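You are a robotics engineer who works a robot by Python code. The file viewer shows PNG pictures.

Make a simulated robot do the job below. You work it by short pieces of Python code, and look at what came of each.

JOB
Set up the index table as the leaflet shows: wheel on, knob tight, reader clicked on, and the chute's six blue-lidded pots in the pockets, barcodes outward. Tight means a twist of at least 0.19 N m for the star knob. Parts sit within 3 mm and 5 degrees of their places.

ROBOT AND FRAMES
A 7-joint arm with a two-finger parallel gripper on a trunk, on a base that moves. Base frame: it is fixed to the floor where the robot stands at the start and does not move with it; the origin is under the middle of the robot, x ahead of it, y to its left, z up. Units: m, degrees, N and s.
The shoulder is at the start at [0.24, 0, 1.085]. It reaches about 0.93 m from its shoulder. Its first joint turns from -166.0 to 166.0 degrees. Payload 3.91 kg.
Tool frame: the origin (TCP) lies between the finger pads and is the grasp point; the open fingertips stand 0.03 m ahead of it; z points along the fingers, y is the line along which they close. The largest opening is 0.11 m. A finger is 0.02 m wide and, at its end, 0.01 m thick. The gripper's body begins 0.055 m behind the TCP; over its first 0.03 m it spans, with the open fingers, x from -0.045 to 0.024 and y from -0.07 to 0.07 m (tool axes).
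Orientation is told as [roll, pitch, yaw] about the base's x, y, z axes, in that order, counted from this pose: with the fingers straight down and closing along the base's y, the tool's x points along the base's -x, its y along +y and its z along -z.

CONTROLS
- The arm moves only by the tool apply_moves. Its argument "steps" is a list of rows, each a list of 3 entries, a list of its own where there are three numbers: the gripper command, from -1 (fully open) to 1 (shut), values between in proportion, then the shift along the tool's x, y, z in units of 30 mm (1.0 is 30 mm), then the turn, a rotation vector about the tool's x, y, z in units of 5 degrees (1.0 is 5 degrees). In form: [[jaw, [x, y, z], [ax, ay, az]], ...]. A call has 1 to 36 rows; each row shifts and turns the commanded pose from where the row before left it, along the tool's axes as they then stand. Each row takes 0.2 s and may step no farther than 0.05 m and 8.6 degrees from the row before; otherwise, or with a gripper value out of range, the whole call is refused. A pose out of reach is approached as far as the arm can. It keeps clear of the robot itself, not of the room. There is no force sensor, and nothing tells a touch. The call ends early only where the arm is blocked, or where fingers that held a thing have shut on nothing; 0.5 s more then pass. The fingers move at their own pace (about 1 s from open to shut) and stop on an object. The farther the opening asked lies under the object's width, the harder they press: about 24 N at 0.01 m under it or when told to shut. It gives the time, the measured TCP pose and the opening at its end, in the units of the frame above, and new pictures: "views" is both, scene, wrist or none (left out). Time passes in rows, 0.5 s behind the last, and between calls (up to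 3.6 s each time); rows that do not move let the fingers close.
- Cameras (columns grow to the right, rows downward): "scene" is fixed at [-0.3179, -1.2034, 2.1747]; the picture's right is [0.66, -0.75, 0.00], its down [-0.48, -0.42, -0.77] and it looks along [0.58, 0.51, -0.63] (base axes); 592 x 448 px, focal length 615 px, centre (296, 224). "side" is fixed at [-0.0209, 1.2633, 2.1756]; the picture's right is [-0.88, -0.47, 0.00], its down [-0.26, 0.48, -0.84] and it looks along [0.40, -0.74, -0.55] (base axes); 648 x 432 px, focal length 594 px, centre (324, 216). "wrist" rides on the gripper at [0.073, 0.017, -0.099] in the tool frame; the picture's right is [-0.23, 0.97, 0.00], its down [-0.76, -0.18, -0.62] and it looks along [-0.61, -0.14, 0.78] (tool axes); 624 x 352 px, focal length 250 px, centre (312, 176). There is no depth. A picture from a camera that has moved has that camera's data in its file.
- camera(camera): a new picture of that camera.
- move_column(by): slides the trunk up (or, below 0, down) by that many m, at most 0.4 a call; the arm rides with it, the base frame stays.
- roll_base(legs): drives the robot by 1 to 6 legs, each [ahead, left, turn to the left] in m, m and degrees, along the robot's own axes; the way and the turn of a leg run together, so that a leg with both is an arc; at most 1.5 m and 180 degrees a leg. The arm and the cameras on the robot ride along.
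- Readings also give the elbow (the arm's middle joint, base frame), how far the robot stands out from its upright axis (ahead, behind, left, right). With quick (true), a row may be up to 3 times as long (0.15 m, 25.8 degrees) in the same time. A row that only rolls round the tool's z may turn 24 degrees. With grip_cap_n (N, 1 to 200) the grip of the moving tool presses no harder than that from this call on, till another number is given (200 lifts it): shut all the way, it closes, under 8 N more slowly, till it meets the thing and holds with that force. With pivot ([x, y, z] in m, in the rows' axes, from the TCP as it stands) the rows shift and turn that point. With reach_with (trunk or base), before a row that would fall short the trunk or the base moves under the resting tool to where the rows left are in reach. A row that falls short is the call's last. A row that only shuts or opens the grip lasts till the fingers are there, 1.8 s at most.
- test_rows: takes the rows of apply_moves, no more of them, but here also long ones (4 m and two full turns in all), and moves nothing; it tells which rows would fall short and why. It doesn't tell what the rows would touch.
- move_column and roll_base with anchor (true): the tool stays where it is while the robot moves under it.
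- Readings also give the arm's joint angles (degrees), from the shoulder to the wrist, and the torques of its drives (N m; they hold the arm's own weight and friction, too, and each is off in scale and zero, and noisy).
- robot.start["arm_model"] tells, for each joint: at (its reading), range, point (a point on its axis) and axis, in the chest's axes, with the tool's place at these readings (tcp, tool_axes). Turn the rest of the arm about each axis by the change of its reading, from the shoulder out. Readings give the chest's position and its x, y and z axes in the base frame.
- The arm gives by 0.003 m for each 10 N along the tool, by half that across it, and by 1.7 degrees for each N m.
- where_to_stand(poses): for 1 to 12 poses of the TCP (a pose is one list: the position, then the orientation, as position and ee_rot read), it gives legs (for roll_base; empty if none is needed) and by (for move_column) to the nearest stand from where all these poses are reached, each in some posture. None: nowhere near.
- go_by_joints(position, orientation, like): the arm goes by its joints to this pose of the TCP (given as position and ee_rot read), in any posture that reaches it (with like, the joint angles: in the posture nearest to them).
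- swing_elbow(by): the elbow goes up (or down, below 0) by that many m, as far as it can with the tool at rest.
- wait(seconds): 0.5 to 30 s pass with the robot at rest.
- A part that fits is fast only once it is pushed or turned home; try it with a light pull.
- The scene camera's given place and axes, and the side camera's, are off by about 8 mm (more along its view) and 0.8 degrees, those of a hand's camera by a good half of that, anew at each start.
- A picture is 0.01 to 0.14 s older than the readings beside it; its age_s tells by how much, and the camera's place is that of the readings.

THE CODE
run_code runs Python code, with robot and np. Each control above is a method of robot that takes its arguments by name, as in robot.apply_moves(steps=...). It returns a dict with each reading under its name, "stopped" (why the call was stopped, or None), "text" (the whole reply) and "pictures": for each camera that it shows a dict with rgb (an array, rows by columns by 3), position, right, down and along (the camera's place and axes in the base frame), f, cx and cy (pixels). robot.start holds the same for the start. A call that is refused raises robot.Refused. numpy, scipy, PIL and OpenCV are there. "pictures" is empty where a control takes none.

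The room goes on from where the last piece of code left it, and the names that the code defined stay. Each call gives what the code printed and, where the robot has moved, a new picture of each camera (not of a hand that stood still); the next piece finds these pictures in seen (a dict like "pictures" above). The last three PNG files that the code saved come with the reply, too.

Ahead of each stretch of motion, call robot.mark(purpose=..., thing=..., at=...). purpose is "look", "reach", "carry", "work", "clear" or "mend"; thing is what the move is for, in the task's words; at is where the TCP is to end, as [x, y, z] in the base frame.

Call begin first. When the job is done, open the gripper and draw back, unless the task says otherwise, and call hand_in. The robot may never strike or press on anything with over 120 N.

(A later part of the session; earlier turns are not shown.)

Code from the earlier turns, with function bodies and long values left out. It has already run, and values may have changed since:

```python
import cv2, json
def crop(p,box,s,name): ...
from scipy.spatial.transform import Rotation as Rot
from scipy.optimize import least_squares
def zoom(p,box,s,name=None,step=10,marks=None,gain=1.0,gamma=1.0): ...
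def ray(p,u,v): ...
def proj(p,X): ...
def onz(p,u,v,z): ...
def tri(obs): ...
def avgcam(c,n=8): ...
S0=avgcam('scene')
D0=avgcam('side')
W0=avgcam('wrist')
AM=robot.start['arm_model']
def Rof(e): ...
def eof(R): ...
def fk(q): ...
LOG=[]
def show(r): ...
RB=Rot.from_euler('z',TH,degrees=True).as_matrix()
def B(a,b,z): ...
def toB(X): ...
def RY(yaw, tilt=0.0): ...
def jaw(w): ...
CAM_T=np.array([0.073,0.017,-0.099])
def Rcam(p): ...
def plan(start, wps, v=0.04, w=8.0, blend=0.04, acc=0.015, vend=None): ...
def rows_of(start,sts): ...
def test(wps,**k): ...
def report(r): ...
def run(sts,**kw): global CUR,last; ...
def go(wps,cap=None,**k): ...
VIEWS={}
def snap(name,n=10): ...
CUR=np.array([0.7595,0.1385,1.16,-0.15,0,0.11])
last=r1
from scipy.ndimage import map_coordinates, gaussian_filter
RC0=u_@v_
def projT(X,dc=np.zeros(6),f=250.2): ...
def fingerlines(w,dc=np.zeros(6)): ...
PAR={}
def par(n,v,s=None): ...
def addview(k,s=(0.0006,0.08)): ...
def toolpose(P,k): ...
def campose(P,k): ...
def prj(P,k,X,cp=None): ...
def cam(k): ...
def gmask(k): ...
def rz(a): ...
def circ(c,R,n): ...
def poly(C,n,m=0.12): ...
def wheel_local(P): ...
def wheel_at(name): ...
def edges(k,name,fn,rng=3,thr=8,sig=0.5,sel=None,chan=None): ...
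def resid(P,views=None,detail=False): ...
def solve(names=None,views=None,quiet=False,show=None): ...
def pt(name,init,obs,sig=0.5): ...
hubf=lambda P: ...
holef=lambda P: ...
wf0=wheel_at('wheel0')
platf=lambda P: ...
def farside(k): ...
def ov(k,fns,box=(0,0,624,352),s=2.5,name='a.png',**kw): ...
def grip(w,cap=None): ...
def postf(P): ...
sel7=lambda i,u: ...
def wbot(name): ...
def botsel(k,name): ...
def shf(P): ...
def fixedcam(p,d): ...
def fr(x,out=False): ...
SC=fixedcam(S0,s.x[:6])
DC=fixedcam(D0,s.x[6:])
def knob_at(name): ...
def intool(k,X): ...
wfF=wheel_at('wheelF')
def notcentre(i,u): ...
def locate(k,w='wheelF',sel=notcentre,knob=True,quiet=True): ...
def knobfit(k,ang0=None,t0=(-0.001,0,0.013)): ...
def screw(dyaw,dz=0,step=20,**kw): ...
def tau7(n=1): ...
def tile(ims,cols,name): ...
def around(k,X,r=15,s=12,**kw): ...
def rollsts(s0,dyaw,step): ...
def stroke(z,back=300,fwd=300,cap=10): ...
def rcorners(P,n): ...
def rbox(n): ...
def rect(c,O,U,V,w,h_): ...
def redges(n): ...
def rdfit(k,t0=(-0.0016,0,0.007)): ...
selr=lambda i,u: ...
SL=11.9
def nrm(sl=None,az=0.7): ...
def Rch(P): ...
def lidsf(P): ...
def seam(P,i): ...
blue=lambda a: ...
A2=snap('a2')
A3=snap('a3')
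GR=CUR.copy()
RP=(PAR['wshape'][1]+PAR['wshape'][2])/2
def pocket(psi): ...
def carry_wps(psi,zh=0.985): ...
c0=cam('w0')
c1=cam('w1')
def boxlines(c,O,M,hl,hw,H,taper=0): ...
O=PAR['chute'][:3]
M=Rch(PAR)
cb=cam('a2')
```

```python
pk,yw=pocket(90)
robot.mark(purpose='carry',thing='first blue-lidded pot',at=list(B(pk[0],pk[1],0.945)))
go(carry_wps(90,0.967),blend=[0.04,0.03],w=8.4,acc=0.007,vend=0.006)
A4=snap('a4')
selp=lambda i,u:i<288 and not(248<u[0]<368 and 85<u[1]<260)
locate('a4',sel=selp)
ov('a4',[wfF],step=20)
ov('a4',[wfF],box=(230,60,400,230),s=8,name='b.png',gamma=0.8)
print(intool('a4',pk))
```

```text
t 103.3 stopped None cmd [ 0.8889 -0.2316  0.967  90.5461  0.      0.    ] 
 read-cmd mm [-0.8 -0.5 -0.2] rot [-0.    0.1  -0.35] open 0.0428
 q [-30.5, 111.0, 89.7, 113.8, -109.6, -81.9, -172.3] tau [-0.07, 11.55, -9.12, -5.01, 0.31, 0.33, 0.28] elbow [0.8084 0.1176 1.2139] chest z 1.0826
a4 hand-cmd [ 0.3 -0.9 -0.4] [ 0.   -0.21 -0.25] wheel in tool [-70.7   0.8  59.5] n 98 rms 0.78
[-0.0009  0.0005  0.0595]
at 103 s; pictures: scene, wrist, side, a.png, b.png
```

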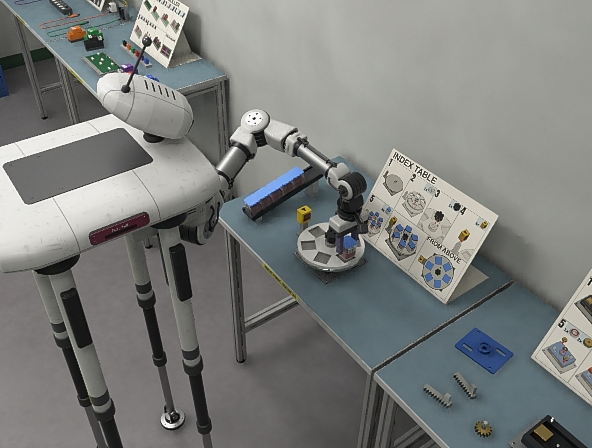

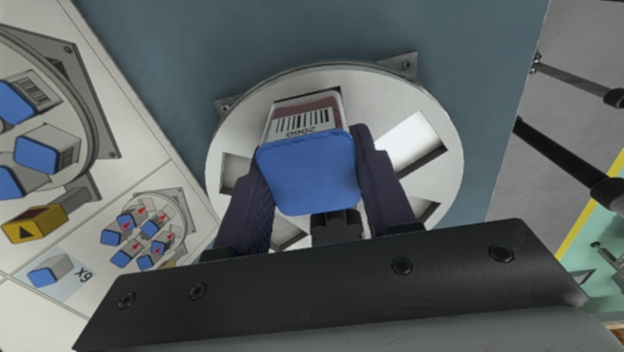

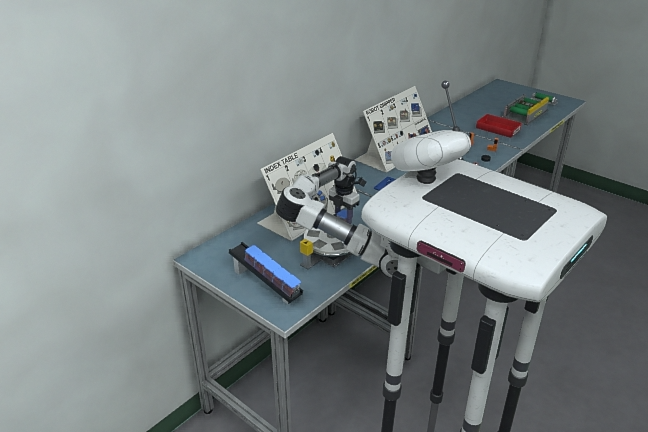

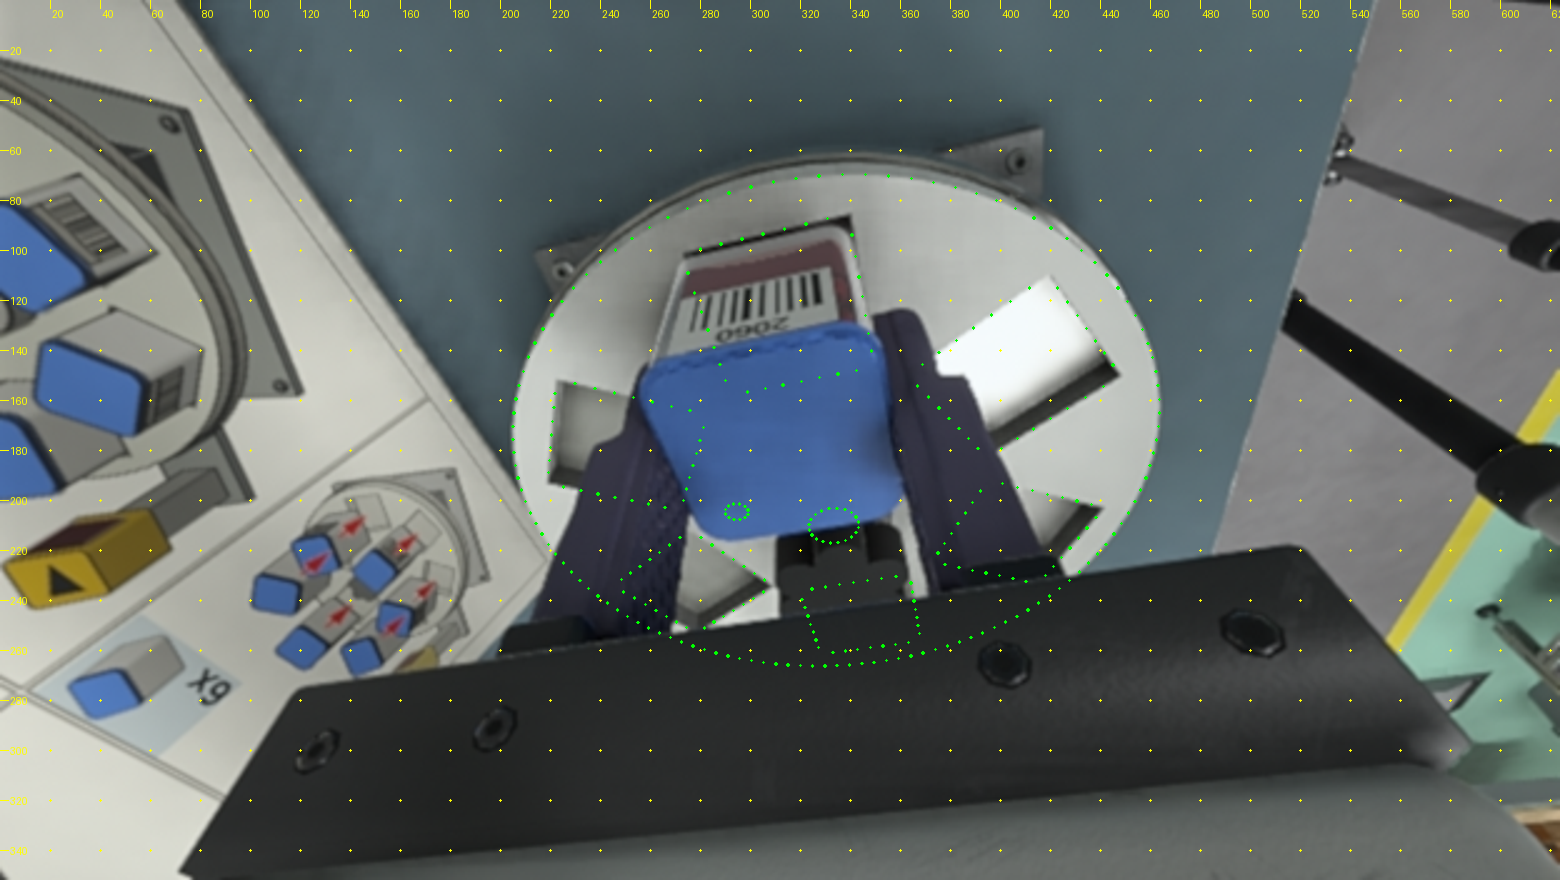

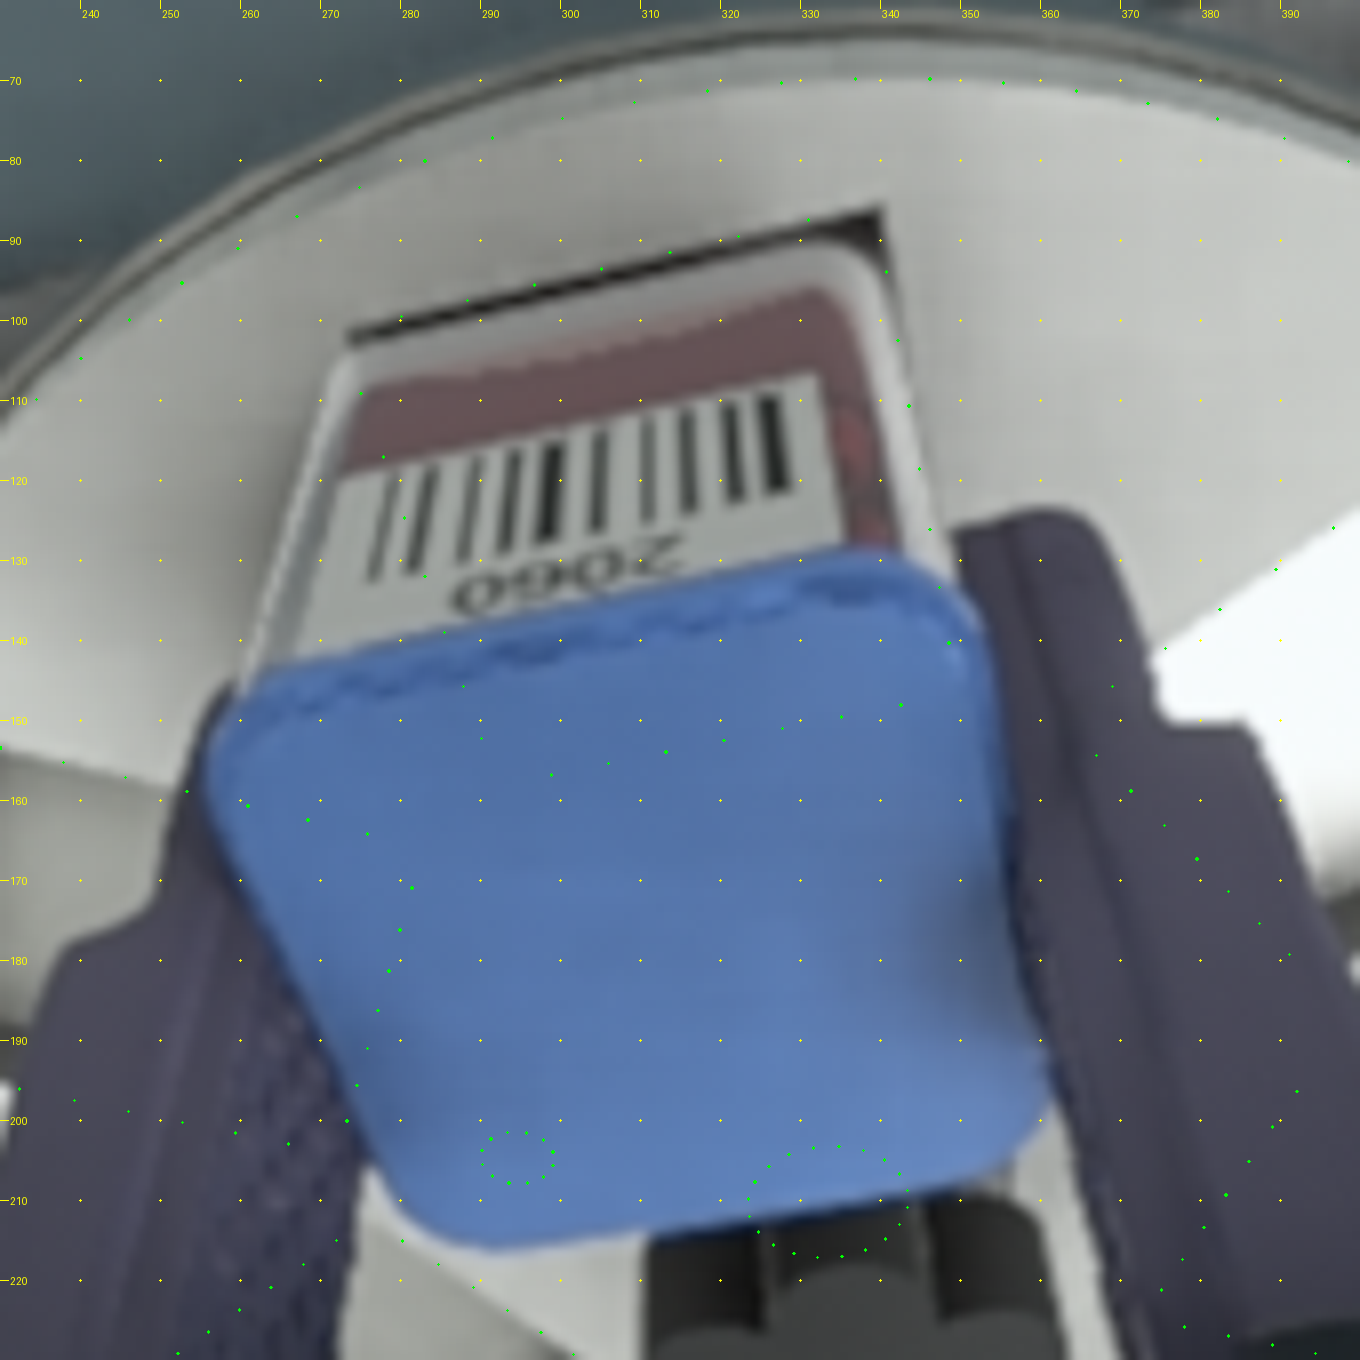

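```python
def rayT(u,v):
    dc=PAR['cam'];R=RC0@Rot.from_rotvec(dc[3:],degrees=True).as_matrix()
    return CAM_T+dc[:3],R@np.array([(u-312)/250.2,(v-176)/250.2,1])
def onT(u,v,ax,val):
    o,d=rayT(u,v);return o+d*(val-o[ax])/d[ax]
def leftedge(V):
    a=V['rgb'][...,2]-V['rgb'][...,0];out=[]
    for row in range(162,210,3):
        u0=int(257+(row-162)*0.455);pr=a[row,u0-6:u0+7];g=np.gradient(gaussian_filter(pr,0.7));j=np.argmax(g[1:-1])+1
        u=u0-6+j+0.5+0.5*(g[j-1]-g[j+1])/(g[j-1]-2*g[j]+g[j+1]);X=onT(u,row+.5,1,-0.0214);out.append([row,X[0]*1000,X[2]*1000])
    return np.array(out)
for V in(A2,A3,A4):
    e=leftedge(V);print(np.round(e[:,1],1));print(np.round(e[:,2],1))
S5=avgcam('scene',4);D5=avgcam('side',4)
p,R=toolpose(PAR,'a4')
def potlines(c,s):
    O=p+R@[0.0764-0.077*s,0,-0.0937+0.0947*s];D=(0.077*s-0.001)/0.5104
    return boxlines(c,O,rz(90.3),0.0234*s,0.0227*s,D-0.0947*s,0.002)
wl=[proj(SC,x) for x in wfF(PAR)[0][:288:2]]
tile([zoom(S5,(325,225,370,272),16,step=5),zoom(S5,(325,225,370,272),16,step=5,marks=potlines(SC,0.95)+[proj(SC,wfF(PAR)[0][:120])]),zoom(S5,(325,225,370,272),16,step=5,marks=potlines(SC,1.0)+[proj(SC,wfF(PAR)[0][:120])]),zoom(D5,(325,195,370,242),16,step=5,marks=potlines(DC,0.95))],2,'a.png')
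```

```text
[ 17.5  15.9  14.   12.   10.2   8.5   6.7   4.6   2.1  -0.3  -2.7  -4.9  -7.   -9.4 -11.6 -14. ]
[-1.3 -1.5 -1.3 -1.  -1.1 -1.3 -1.5 -1.2 -0.6 -0.3  0.1  0.1  0.1  0.2  0.2  0.2]
[ 19.   17.5  15.9  14.3  12.2  10.1   8.    5.8   3.6   1.3  -0.7  -2.5  -4.7  -7.1  -8.9 -10.4]
[-3.4 -3.6 -3.8 -3.9 -3.6 -3.2 -2.9 -2.6 -2.4 -2.  -2.1 -2.3 -2.3 -2.1 -2.4 -3.1]
[ 18.9  17.2  15.5  13.7  11.9   9.8   7.8   5.6   3.5   1.5  -0.7  -2.6  -4.6  -6.7  -9.3 -11.6]
[-3.3 -3.3 -3.3 -3.2 -3.2 -2.9 -2.7 -2.4 -2.2 -2.2 -2.1 -2.3 -2.3 -2.5 -2.1 -2.1]
scene noise 0.6032067445591841
side noise 0.6080589425552547
at 103 s; pictures: a.png
```

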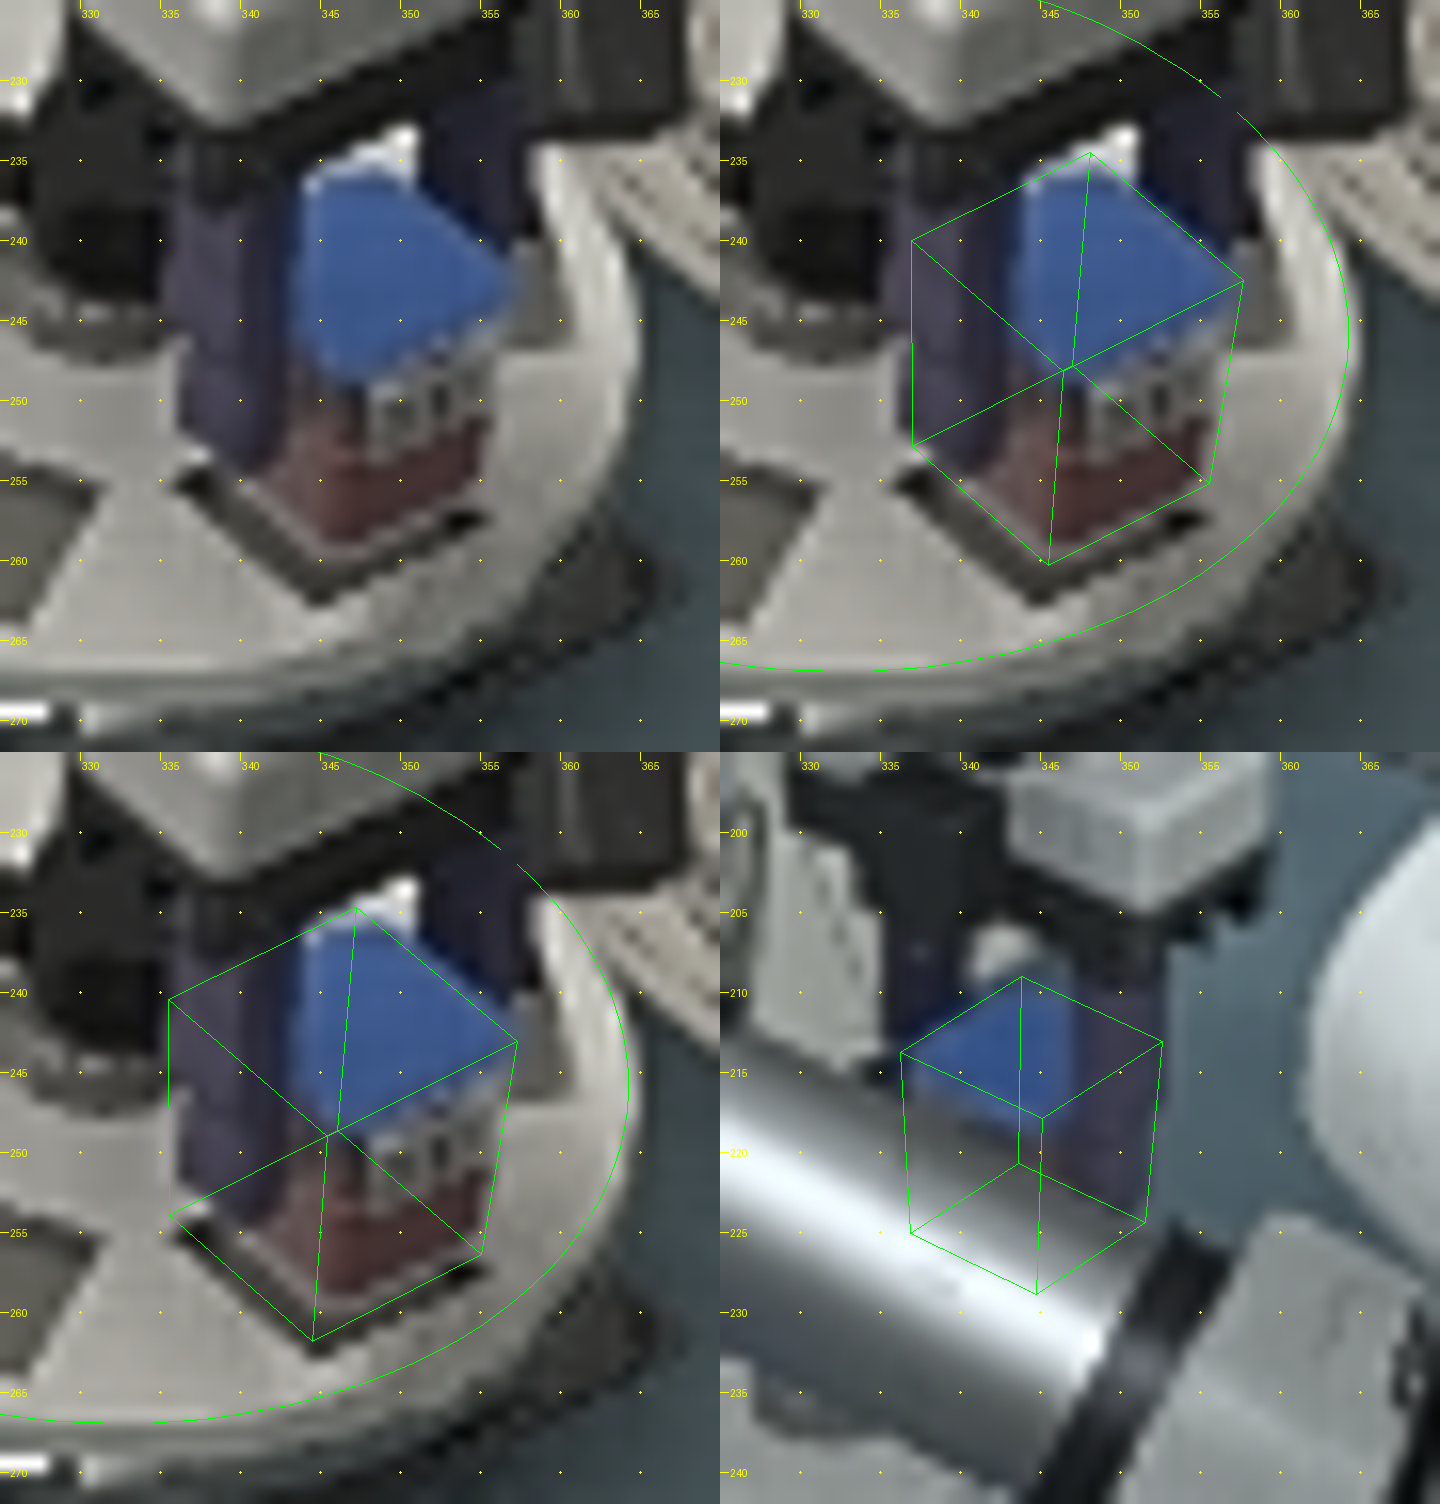

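```python
POT_T=np.array([0.0029,0,0.048])   # pot's bottom centre in the tool frame
def target(k,psi,pot_t):
    pk,yw=pocket(psi);p,R=toolpose(PAR,k)
    d=pk-[0,0,0.0098]-(p+R@pot_t);print('shift mm',np.round(d*1000,1));return CUR[:3]+d
T=target('a4',90,POT_T);yw=CUR[3]
go([[T[0],T[1],T[2]+0.016,yw,0,0],[T[0],T[1],T[2]+0.0065,yw,0,0]],v=0.005,blend=0.002,acc=0.005,vend=0.003)
A5=snap('a5');locate('a5',sel=selp);print(intool('a5',pk))
ov('a5',[wfF],box=(230,60,400,230),s=8,name='b.png',gamma=0.8)
```

```text
shift mm [ -0.4   3.8 -21.3]
t 104.6 stopped None cmd [ 0.8884 -0.2279  0.9522 90.5461  0.      0.    ] 
 read-cmd mm [-1.7  0.4 -0.4] rot [-0.1   0.1  -0.35] open 0.0428
 q [-30.9, 111.0, 91.6, 114.9, -108.7, -79.9, -172.5] tau [0.61, 11.94, -8.4, -5.49, 0.25, 0.18, 0.26] elbow [0.8037 0.119  1.2094] chest z 1.0822
a5 hand-cmd [-0.3 -0.9 -0.8] [-0.1  -0.11 -0.22] wheel in tool [-67.   -0.4  44.2] n 96 rms 0.85
[ 0.0028 -0.0006  0.0443]
at 105 s; pictures: scene, wrist, side, b.png
```

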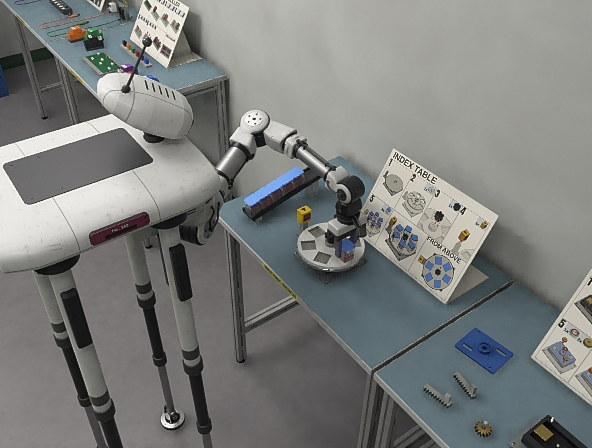

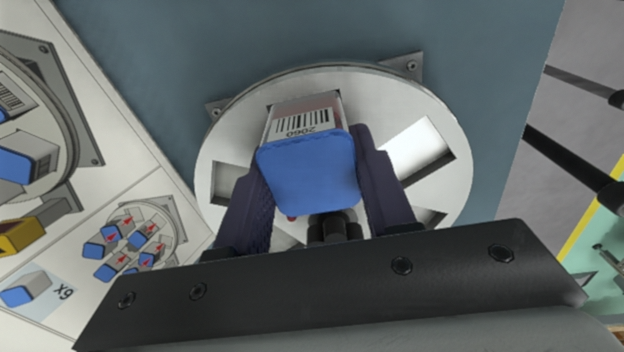

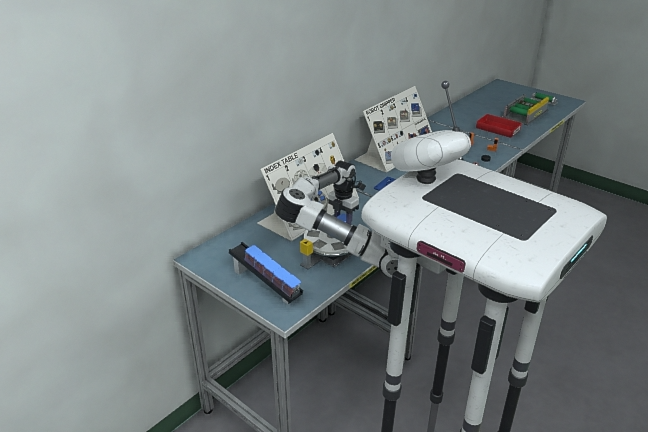

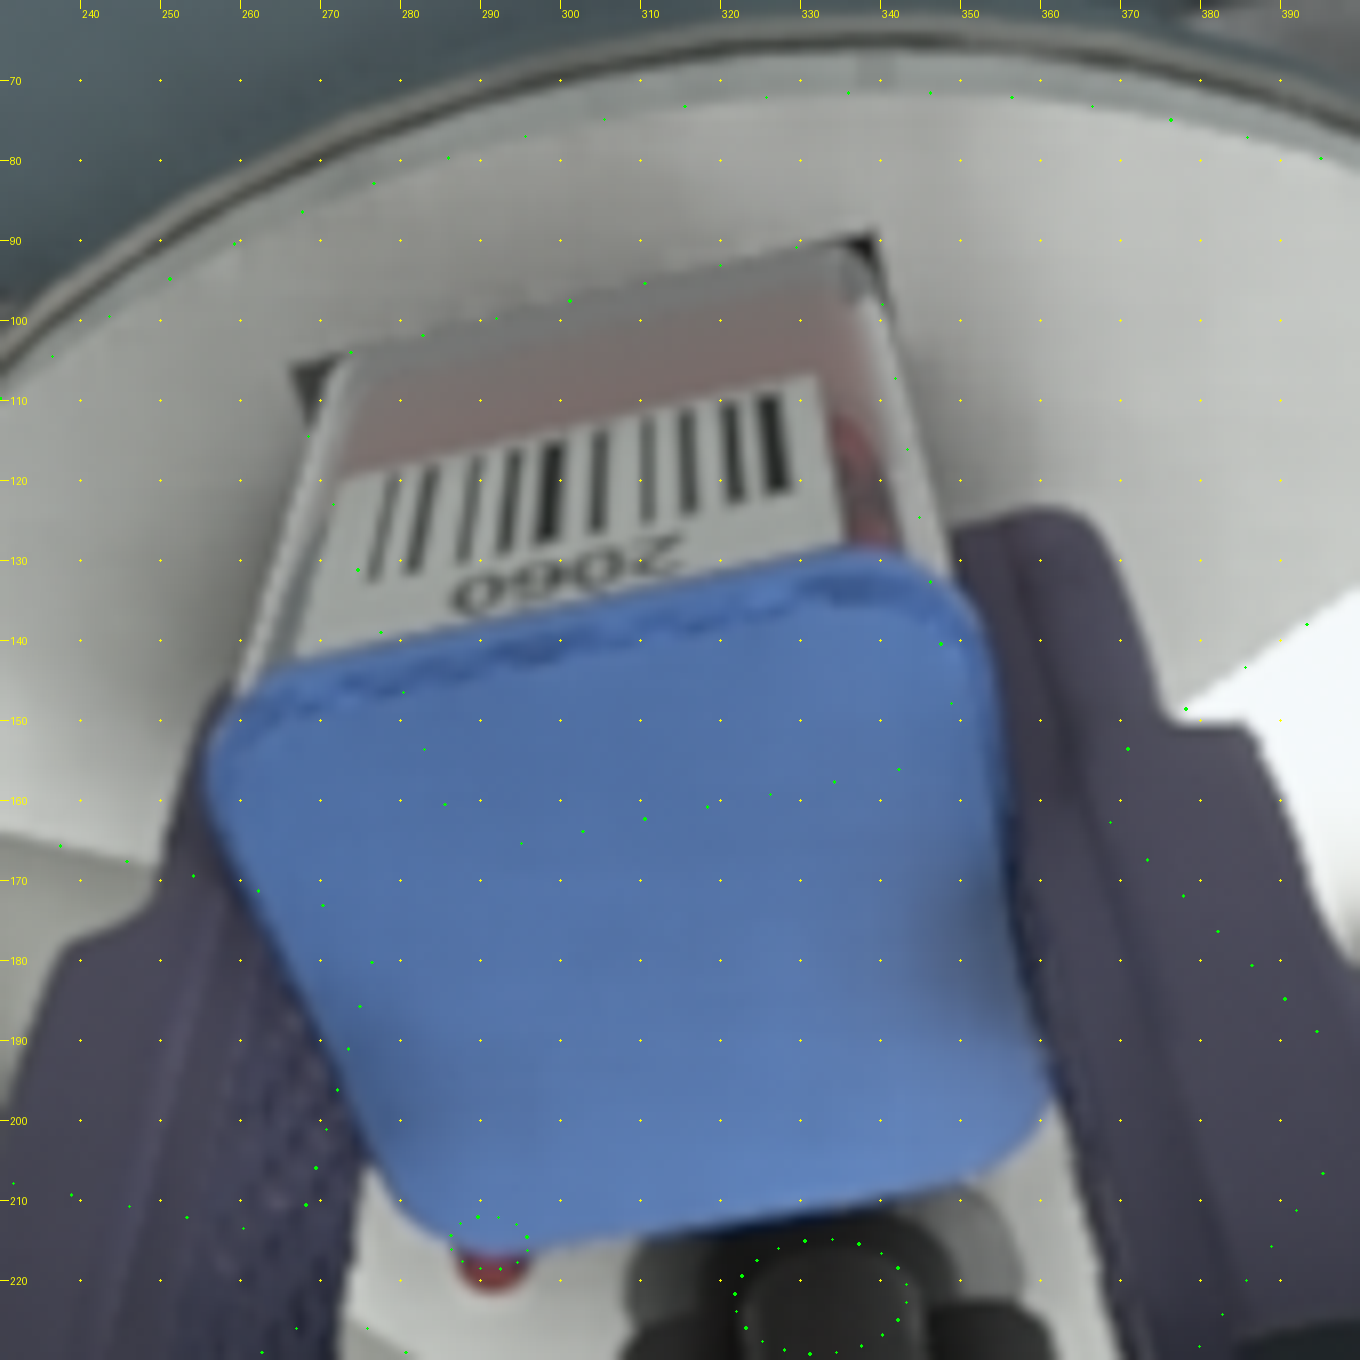

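```python
go([[T[0]+0.0005,T[1],T[2]-0.0008,yw,0,0]],v=0.004,acc=0.004,vend=0.002)
A6=snap('a6');locate('a6',sel=selp);print(intool('a6',pk))
S6=avgcam('scene',3);D6=avgcam('side',3)
O=PAR['chute'][:3]+0.004*nrm()-0.002*Rch(PAR)[:,0];M=Rch(PAR)
tile([zoom(S0,(236,185,276,228),12,marks=boxlines(SC,O,M,0.0225,0.0217,0.05)[:1]),zoom(S6,(236,185,276,228),12,marks=boxlines(SC,O,M,0.0225,0.0217,0.05)[:1]),zoom(D0,(270,268,310,311),12,marks=boxlines(DC,O,M,0.0225,0.0217,0.05)[:1]),zoom(D6,(270,268,310,311),12,marks=boxlines(DC,O,M,0.0225,0.0217,0.05)[:1])],2,'a.png')
ov('a6',[wfF],box=(230,60,400,230),s=5,name='b.png',gamma=0.8)
```

```text
t 105.5 stopped None cmd [ 0.8889 -0.2279  0.9449 90.5461  0.      0.    ] 
 read-cmd mm [-2.  -0.1  1.2] rot [-0.1   0.1  -0.35] open 0.0428
 q [-30.7, 111.4, 92.8, 115.0, -108.6, -78.7, -172.4] tau [0.35, 11.34, -8.33, -4.9, 0.31, 0.37, 0.14] elbow [0.7992 0.1188 1.2099] chest z 1.0819
a6 hand-cmd [-0.5 -1.1  0.1] [ 0.02 -0.13 -0.28] wheel in tool [-67.2  -0.   37.9] n 89 rms 0.73
[ 0.0026 -0.0004  0.0379]
scene noise 0.5372844896846233
side noise 0.5421242941417239
at 106 s; pictures: scene, wrist, side, a.png, b.png
```

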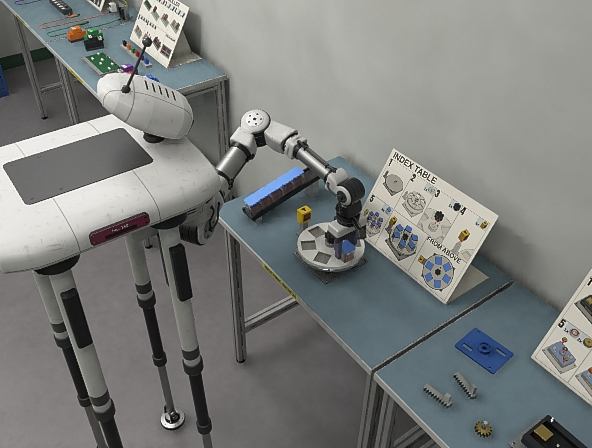

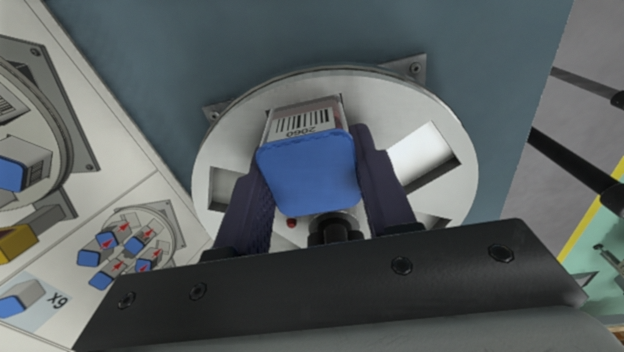

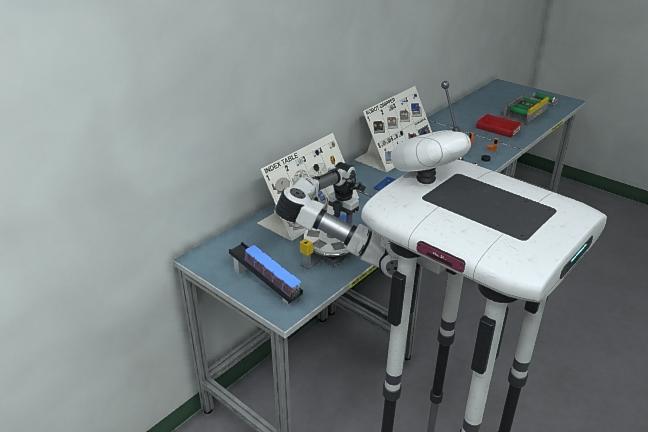

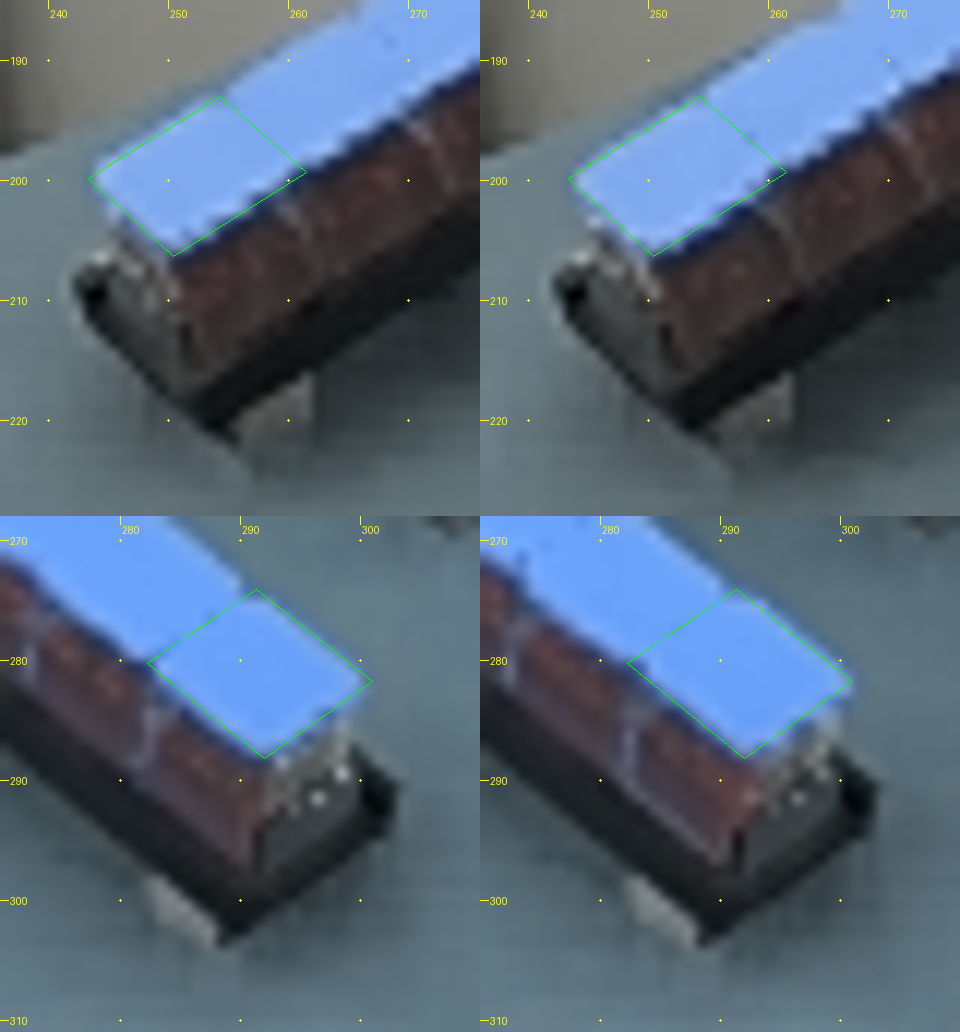

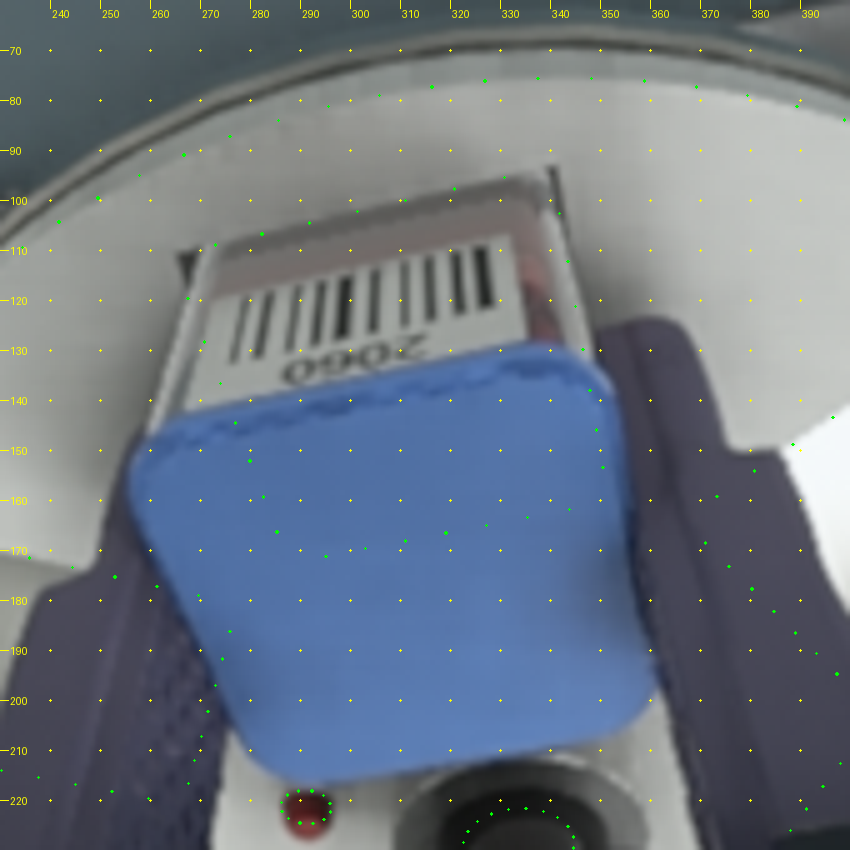

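```python
ORD=['first','second','third','fourth','fifth','sixth']
def back_wps():
    g=GR.copy();g[5]=0.066;f=0.06
    return [[CUR[0],CUR[1],1.035,CUR[3],0,0.064],[*(GR[:3]+0.105*nrm()),0.6,-SL,0.066],g]
def release_and_fetch(i):
    robot.mark(purpose='clear',thing=ORD[i-1]+' blue-lidded pot',at=list(B(*CUR[:3])))
    grip(0.064)
    V=snap('rel%d'%i)
    robot.mark(purpose='reach',thing=ORD[i]+' blue-lidded pot',at=list(B(*GR[:3])))
    go(back_wps(),blend=[0.04,0.04],w=8.4,acc=0.012,vend=0.008)
    V2=snap('pre%d'%i)
    tile([zoom(V,(220,60,410,240),4,step=20),zoom(V2,(220,60,410,240),4,step=20)],2,'a.png')
sts=plan(CUR,back_wps(),blend=[0.04,0.04],w=8.4,acc=0.012,vend=0.008);print(sts[:6])
release_and_fetch(1)
```

```text
[[ 0.8889 -0.2279  0.9532 90.5461  0.      0.0059]
 [ 0.8889 -0.2279  0.9733 90.5461  0.      0.0202]
 [ 0.8887 -0.2272  1.0053 90.3847 -0.0213  0.0429]
 [ 0.882  -0.2048  1.0332 84.9881 -0.7353  0.0631]
 [ 0.8719 -0.1707  1.034  76.7761 -1.8218  0.0643]
 [ 0.8617 -0.1365  1.0334 68.5642 -2.9082  0.0645]]
t 106.3 stopped None cmd [ 0.8889 -0.2279  0.9449 90.5461  0.      0.064 ] 
 read-cmd mm [-2.1  0.9 -1. ] rot [-0.1   0.1  -0.35] open 0.064
 q [-30.6, 111.3, 92.9, 115.1, -108.5, -78.6, -172.4] tau [0.64, 11.48, -8.46, -5.17, 0.18, 0.26, 0.19] elbow [0.807  0.1202 1.2112] chest z 1.0818
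t 110.4 stopped None cmd [  0.7994   0.1463   0.9258   0.6    -11.9      0.066 ] 
 read-cmd mm [-1.5  0.  -1.5] rot [-0.17 -0.1  -0.15] open 0.064
 q [-102.1, 83.3, 78.5, 140.4, -87.4, -92.9, -37.8] tau [0.66, 9.64, -7.74, -2.55, 0.41, 0.4, 0.17] elbow [0.4575 0.3358 1.044 ] chest z 1.0803
at 110 s; pictures: scene, wrist, side, a.png
```

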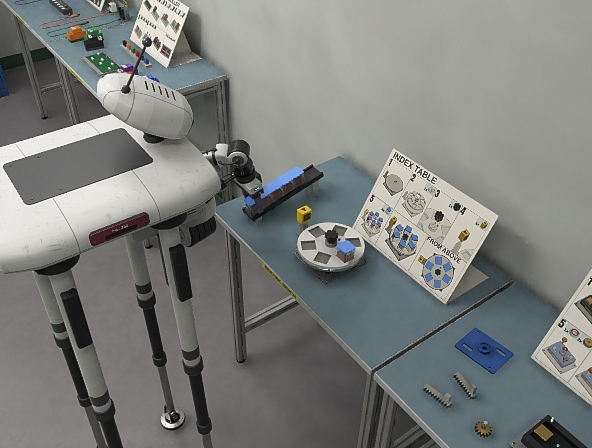

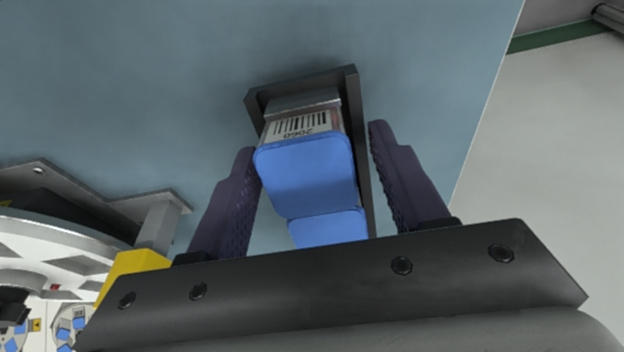

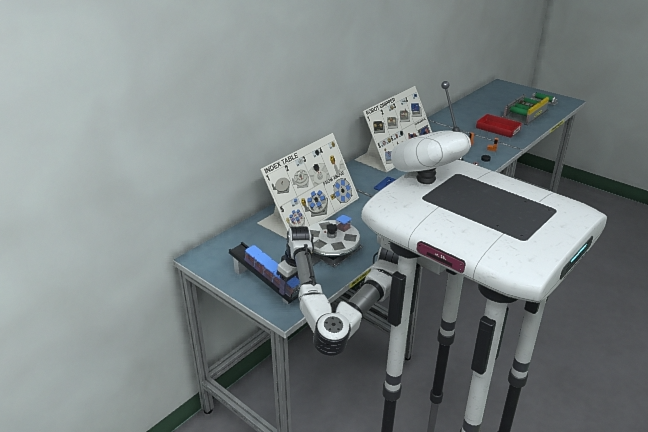

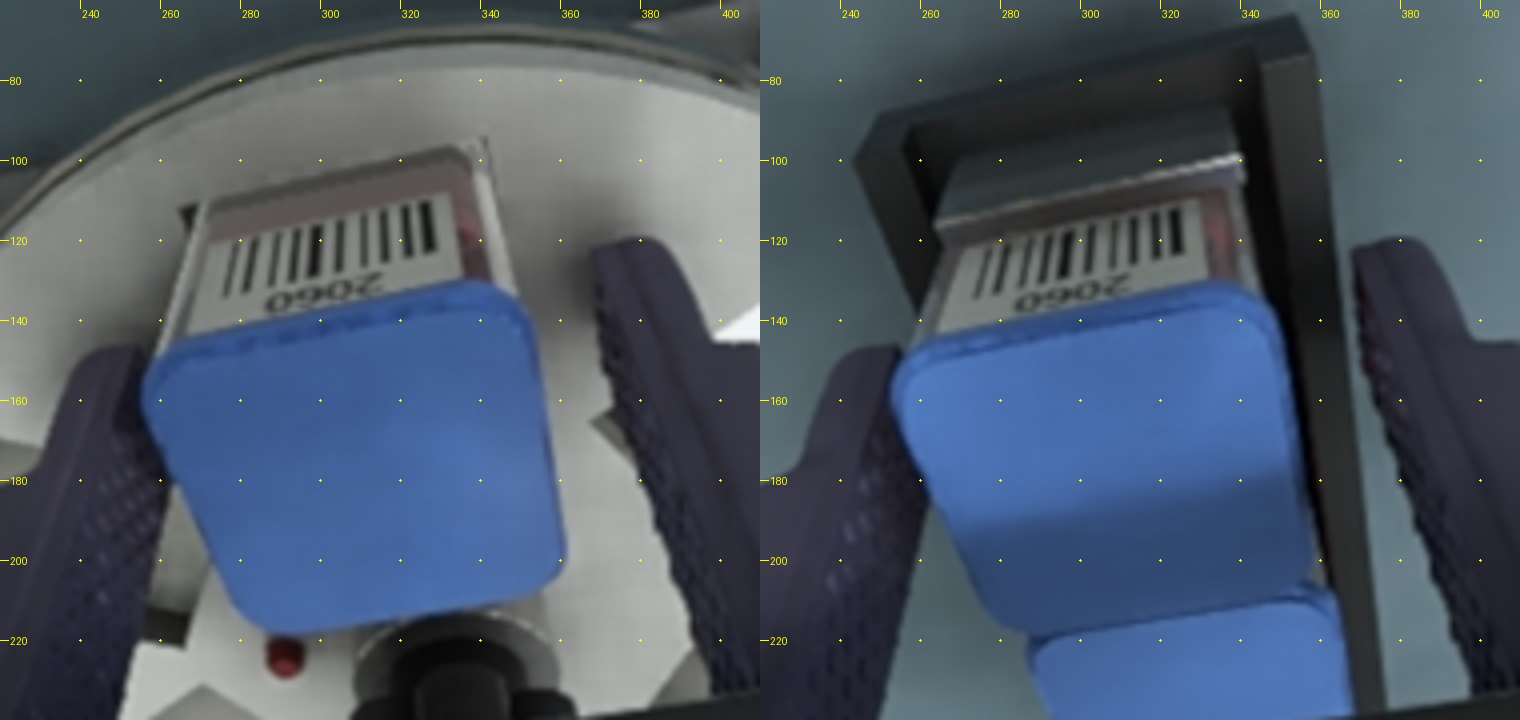

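```python
t=robot.test_rows(steps=rows_of(CUR,plan(CUR,carry_wps(-210,0.96),blend=[0.04,0.03],w=8.4,acc=0.012)));print({k:v for k,v in t.items() if k!='pictures'})
CH=np.array(last['chest position']);RCH=np.array(last['chest axes']).T
def fkB(q):
    p,R,pts_=fk(q);return toB(CH+RCH@p),RB.T@RCH@R,toB(CH+pts_@RCH.T)
def simik(q0,sts,W=np.ones(7),sub=2):
    q=np.array(q0,float);out=[]
    for s in sts:
        pt_,Rt=np.array(s[:3]),RB.T@RY(s[3],s[4])
        for it in range(6):
            p,R,pts_=fkB(q);e=np.r_[pt_-p,Rot.from_matrix(Rt@R.T).as_rotvec()]
            J=np.zeros((6,7))
            for j in range(7):
                q2=q.copy();q2[j]+=0.01;p2,R2,_=fkB(q2);J[:,j]=np.r_[p2-p,Rot.from_matrix(R2@R.T).as_rotvec()]/0.01
            q=q+W*(np.linalg.pinv(J*W)@e)*(0.5 if it<3 else 1)
            q=np.clip(q,np.array(AM['range'])[:,0],np.array(AM['range'])[:,1])
        out.append(np.r_[q,fkB(q)[2][3]])
    return np.array(out)
c0_,r0_=LOG[-2]
sts=plan(c0_,[[c0_[0],c0_[1],1.035,c0_[3],0,0.064],[*(GR[:3]+0.105*nrm()),0.6,-SL,0.066],GR],blend=[0.04,0.04],w=8.4,acc=0.012,vend=0.008)
o=simik(r0_['joint angles'],sts);print(np.round(o[[4,8,12,-1]],3));print(last['joint angles'])
sts=plan(GR,carry_wps(90,0.967),blend=[0.04,0.03],w=8.4,acc=0.007,vend=0.006)
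o=simik(A3['read']['joint angles'],sts);print(np.round(o[-1],3),A4['read']['joint angles'])
for psi in(30,-30,-90,-150,-210):
    o=simik(last['joint angles'],plan(CUR,carry_wps(psi,0.945),blend=[0.04,0.03],w=8.4));print(psi,np.round(o[-1],3),o[:,9].min().round(3))
```

```text
{'stopped': None, 'text': 'every row is in reach', 'every row is in reach': ''}
[[ -43.241  114.652   78.225  118.891 -115.282  -87.378 -154.702    0.759    0.175    1.237]
 [ -68.499  103.686   66.691  133.753 -110.269  -94.391 -113.141    0.656    0.289    1.179]
 [ -91.584   88.582   59.237  138.553 -104.704 -104.119  -59.601    0.52     0.34     1.089]
 [ -99.886   75.618   75.199  140.176  -84.305 -101.035  -37.445    0.473    0.33     1.   ]]
[-102.1, 83.3, 78.5, 140.4, -87.4, -92.9, -37.8]
[ -30.101  120.208   95.765  113.676 -116.343  -73.65  -168.871    0.787    0.105    1.258] [-30.5, 111.0, 89.7, 113.8, -109.6, -81.9, -172.3]
30 [ -38.002  117.277   91.307  127.794 -111.474  -72.735 -116.881    0.773    0.147    1.245] 1.052
-30 [ -50.393  102.901   83.025  132.855 -104.155  -86.273  -53.493    0.749    0.225    1.165] 1.051
-90 [-51.493  91.189  79.286 123.773 -96.988 -98.223  16.402   0.75    0.238   1.094] 1.052
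-150 [ -41.458   87.634   77.868  110.744  -92.088 -102.183   80.039    0.792    0.191    1.073] 1.052
-210 [ -30.734   85.738   76.413  106.288  -89.659 -104.227  134.293    0.825    0.132    1.062] 1.052
at 110 s; pictures: scene, wrist, side
```

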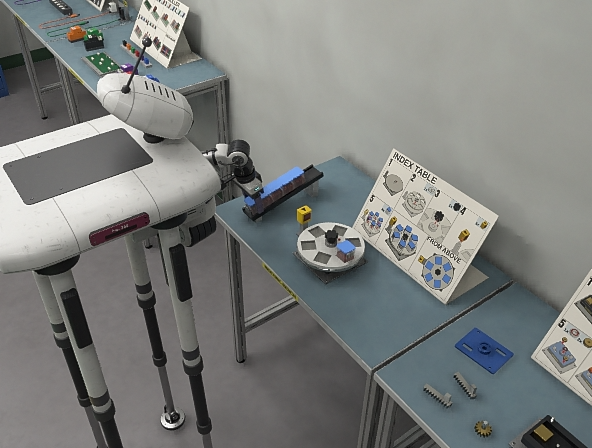

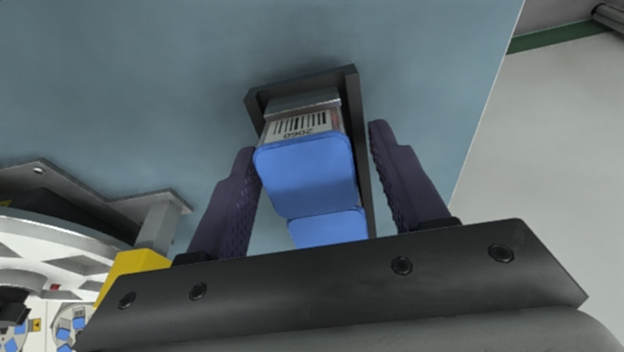

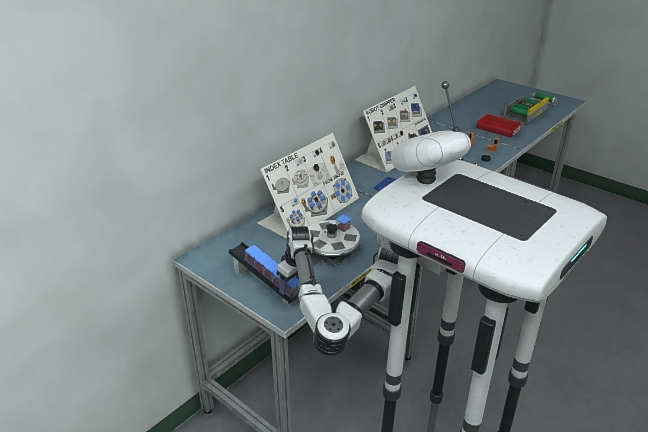

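```python
def lidcontour(V):
    a=V['rgb'];ch=(a[...,2]-a[...,0])/(a[...,2]+a[...,0]+1)
    out=[]
    for th in np.radians(np.arange(0,360,4)):
        s=np.arange(25,65,0.25);u=309+s*np.cos(th);v=174+s*np.sin(th)
        pr=map_coordinates(ch,[v-.5,u-.5],order=1);g=-gaussian_filter(pr,3,order=1,mode='nearest');j=np.argmax(g[1:-1])+1
        r=s[j]+0.125*(g[j-1]-g[j+1])/(g[j-1]-2*g[j]+g[j+1]-1e-12);out.append([309+r*np.cos(th),174+r*np.sin(th)])
    return np.array(out)
C4=lidcontour(A4);LT=np.array([onT(u,v,2,-0.002) for u,v in C4])
def inhand(V):
    C=lidcontour(V);rad=lambda P:(np.arctan2(P[:,1]-174,P[:,0]-309),np.hypot(P[:,0]-309,P[:,1]-174))
    t0,r0_=rad(C)
    def f(d):
        t,r=rad(projT(LT+d/1000,PAR['cam']));return np.interp(t,t0,r0_,period=2*np.pi)-r
    s=least_squares(f,np.zeros(3),loss='cauchy',f_scale=0.4,diff_step=None)
    # label shift, to see a lean
    g=lambda V:V['rgb'].mean(2).astype(np.float32)
    m=cv2.matchTemplate(g(V)[102:142,270:336],g(A4)[112:132,280:326],cv2.TM_CCOEFF_NORMED);m=cv2.resize(m,None,fx=10,fy=10,interpolation=cv2.INTER_CUBIC)
    _,sc,_,loc=cv2.minMaxLoc(m);sh=(np.array(loc)+.5)/10-.5-10
    Xl=onT(303,122,0,0.0245);pred=projT(Xl+s.x/1000,PAR['cam'])-projT(Xl,PAR['cam'])
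    print('lid offset mm',s.x.round(2),'med res',np.median(np.abs(s.fun)).round(2),'label shift',sh.round(1),'expected',pred.round(1),'match',round(sc,2))
    return POT_T+s.x/1000
inhand(A6)
def masked_sel(k,placed):
    m=np.zeros((352,624),np.uint8);m[85:260,248:368]=1
    objs=[]
    for psi in placed:
        pk,yw=pocket(psi);objs.append(np.array([[sx*.024,sy*.023,z] for sx in(-1,1) for sy in(-1,1) for z in(0,0.042)])@rz(yw).T+pk)
    objs.append(np.array([[sx*.022,sy*.022,z] for sx in(-1,1) for sy in(-1,1) for z in(0,0.042)])+PAR['wheelF'][:3])
    objs.append(np.array([[sx*.02,sy*.016,z] for sx in(-1,1) for sy in(-1,1) for z in(-0.043,0)])+[0.8865,-0.0225,0.9514])
    for o in objs: cv2.fillConvexPoly(m,cv2.convexHull(np.clip(prj(PAR,k,o),-3000,3000).astype(np.int32)),1)
    m=cv2.dilate(m,np.ones((9,9)))
    return lambda i,u:i<288 and 0<=u[0]<624 and 0<=u[1]<352 and not m[int(u[1]),int(u[0])]
PLACED=[90]
def grip_and_carry(i,psi):
    global T,PSI,PT
    PSI=psi
    r=grip(0,cap=12);assert 0.040<r['opening']<0.046
    pk,yw=pocket(psi);xy=pk-rz(yw+180)@[POT_T[0]+0.0005,0,0]
    robot.mark(purpose='carry',thing=ORD[i]+' blue-lidded pot',at=list(B(xy[0],xy[1],0.945)))
    wps=[[*(CUR[:3]+0.115*nrm()),0.6,-SL,0],[xy[0],xy[1],1.04,yw,0,0],[xy[0],xy[1],0.964,yw,0,0]]
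    go(wps,blend=[0.04,0.03],w=8.4,acc=0.008,vend=0.007)
    k='hov%d'%i;V=snap(k);addview(k);locate(k,sel=masked_sel(k,PLACED))
    PT=inhand(V);T=target(k,psi,PT)
    ov(k,[wfF],box=(180,40,490,270),s=4.5,gamma=0.8,step=20)
grip_and_carry(1,30)
```

```text
lid offset mm [-0.02 -0.03  0.05] med res 0.11 label shift [ 0.1 -0.1] expected [-0.  0.] match 0.98
t 112.0 stopped None cmd [  0.7994   0.1463   0.9258   0.6    -11.9      0.    ] 
 read-cmd mm [-1.5 -0.1 -1.4] rot [-0.17 -0.1  -0.15] open 0.0428
 q [-102.1, 83.3, 78.5, 140.4, -87.3, -92.9, -37.8] tau [-0.04, 10.16, -7.3, -3.1, 0.33, 0.41, 0.24] elbow [0.4575 0.3358 1.044 ] chest z 1.0803
t 115.9 stopped None cmd [ 0.831  -0.1956  0.964  30.5461  0.      0.    ] 
 read-cmd mm [-0.7 -0.8 -0.6] rot [-0.17 -0.1  -0.35] open 0.0428
 q [-38.1, 105.9, 82.8, 127.0, -106.9, -85.8, -119.8] tau [0.53, 10.27, -8.29, -4.82, 0.22, 0.27, 0.2] elbow [0.7919 0.1619 1.1851] chest z 1.0806
hov1 hand-cmd [-1.2 -1.1 -0.8] [-0.12 -0.15 -0.18] wheel in tool [-68.    0.7  56.1] n 76 rms 0.68
lid offset mm [ 0.25  0.13 -2.27] med res 0.24 label shift [0.7 2.3] expected [0.  1.7] match 0.95
shift mm [  1.    1.  -20.1]
at 116 s; pictures: scene, wrist, side, a.png
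```

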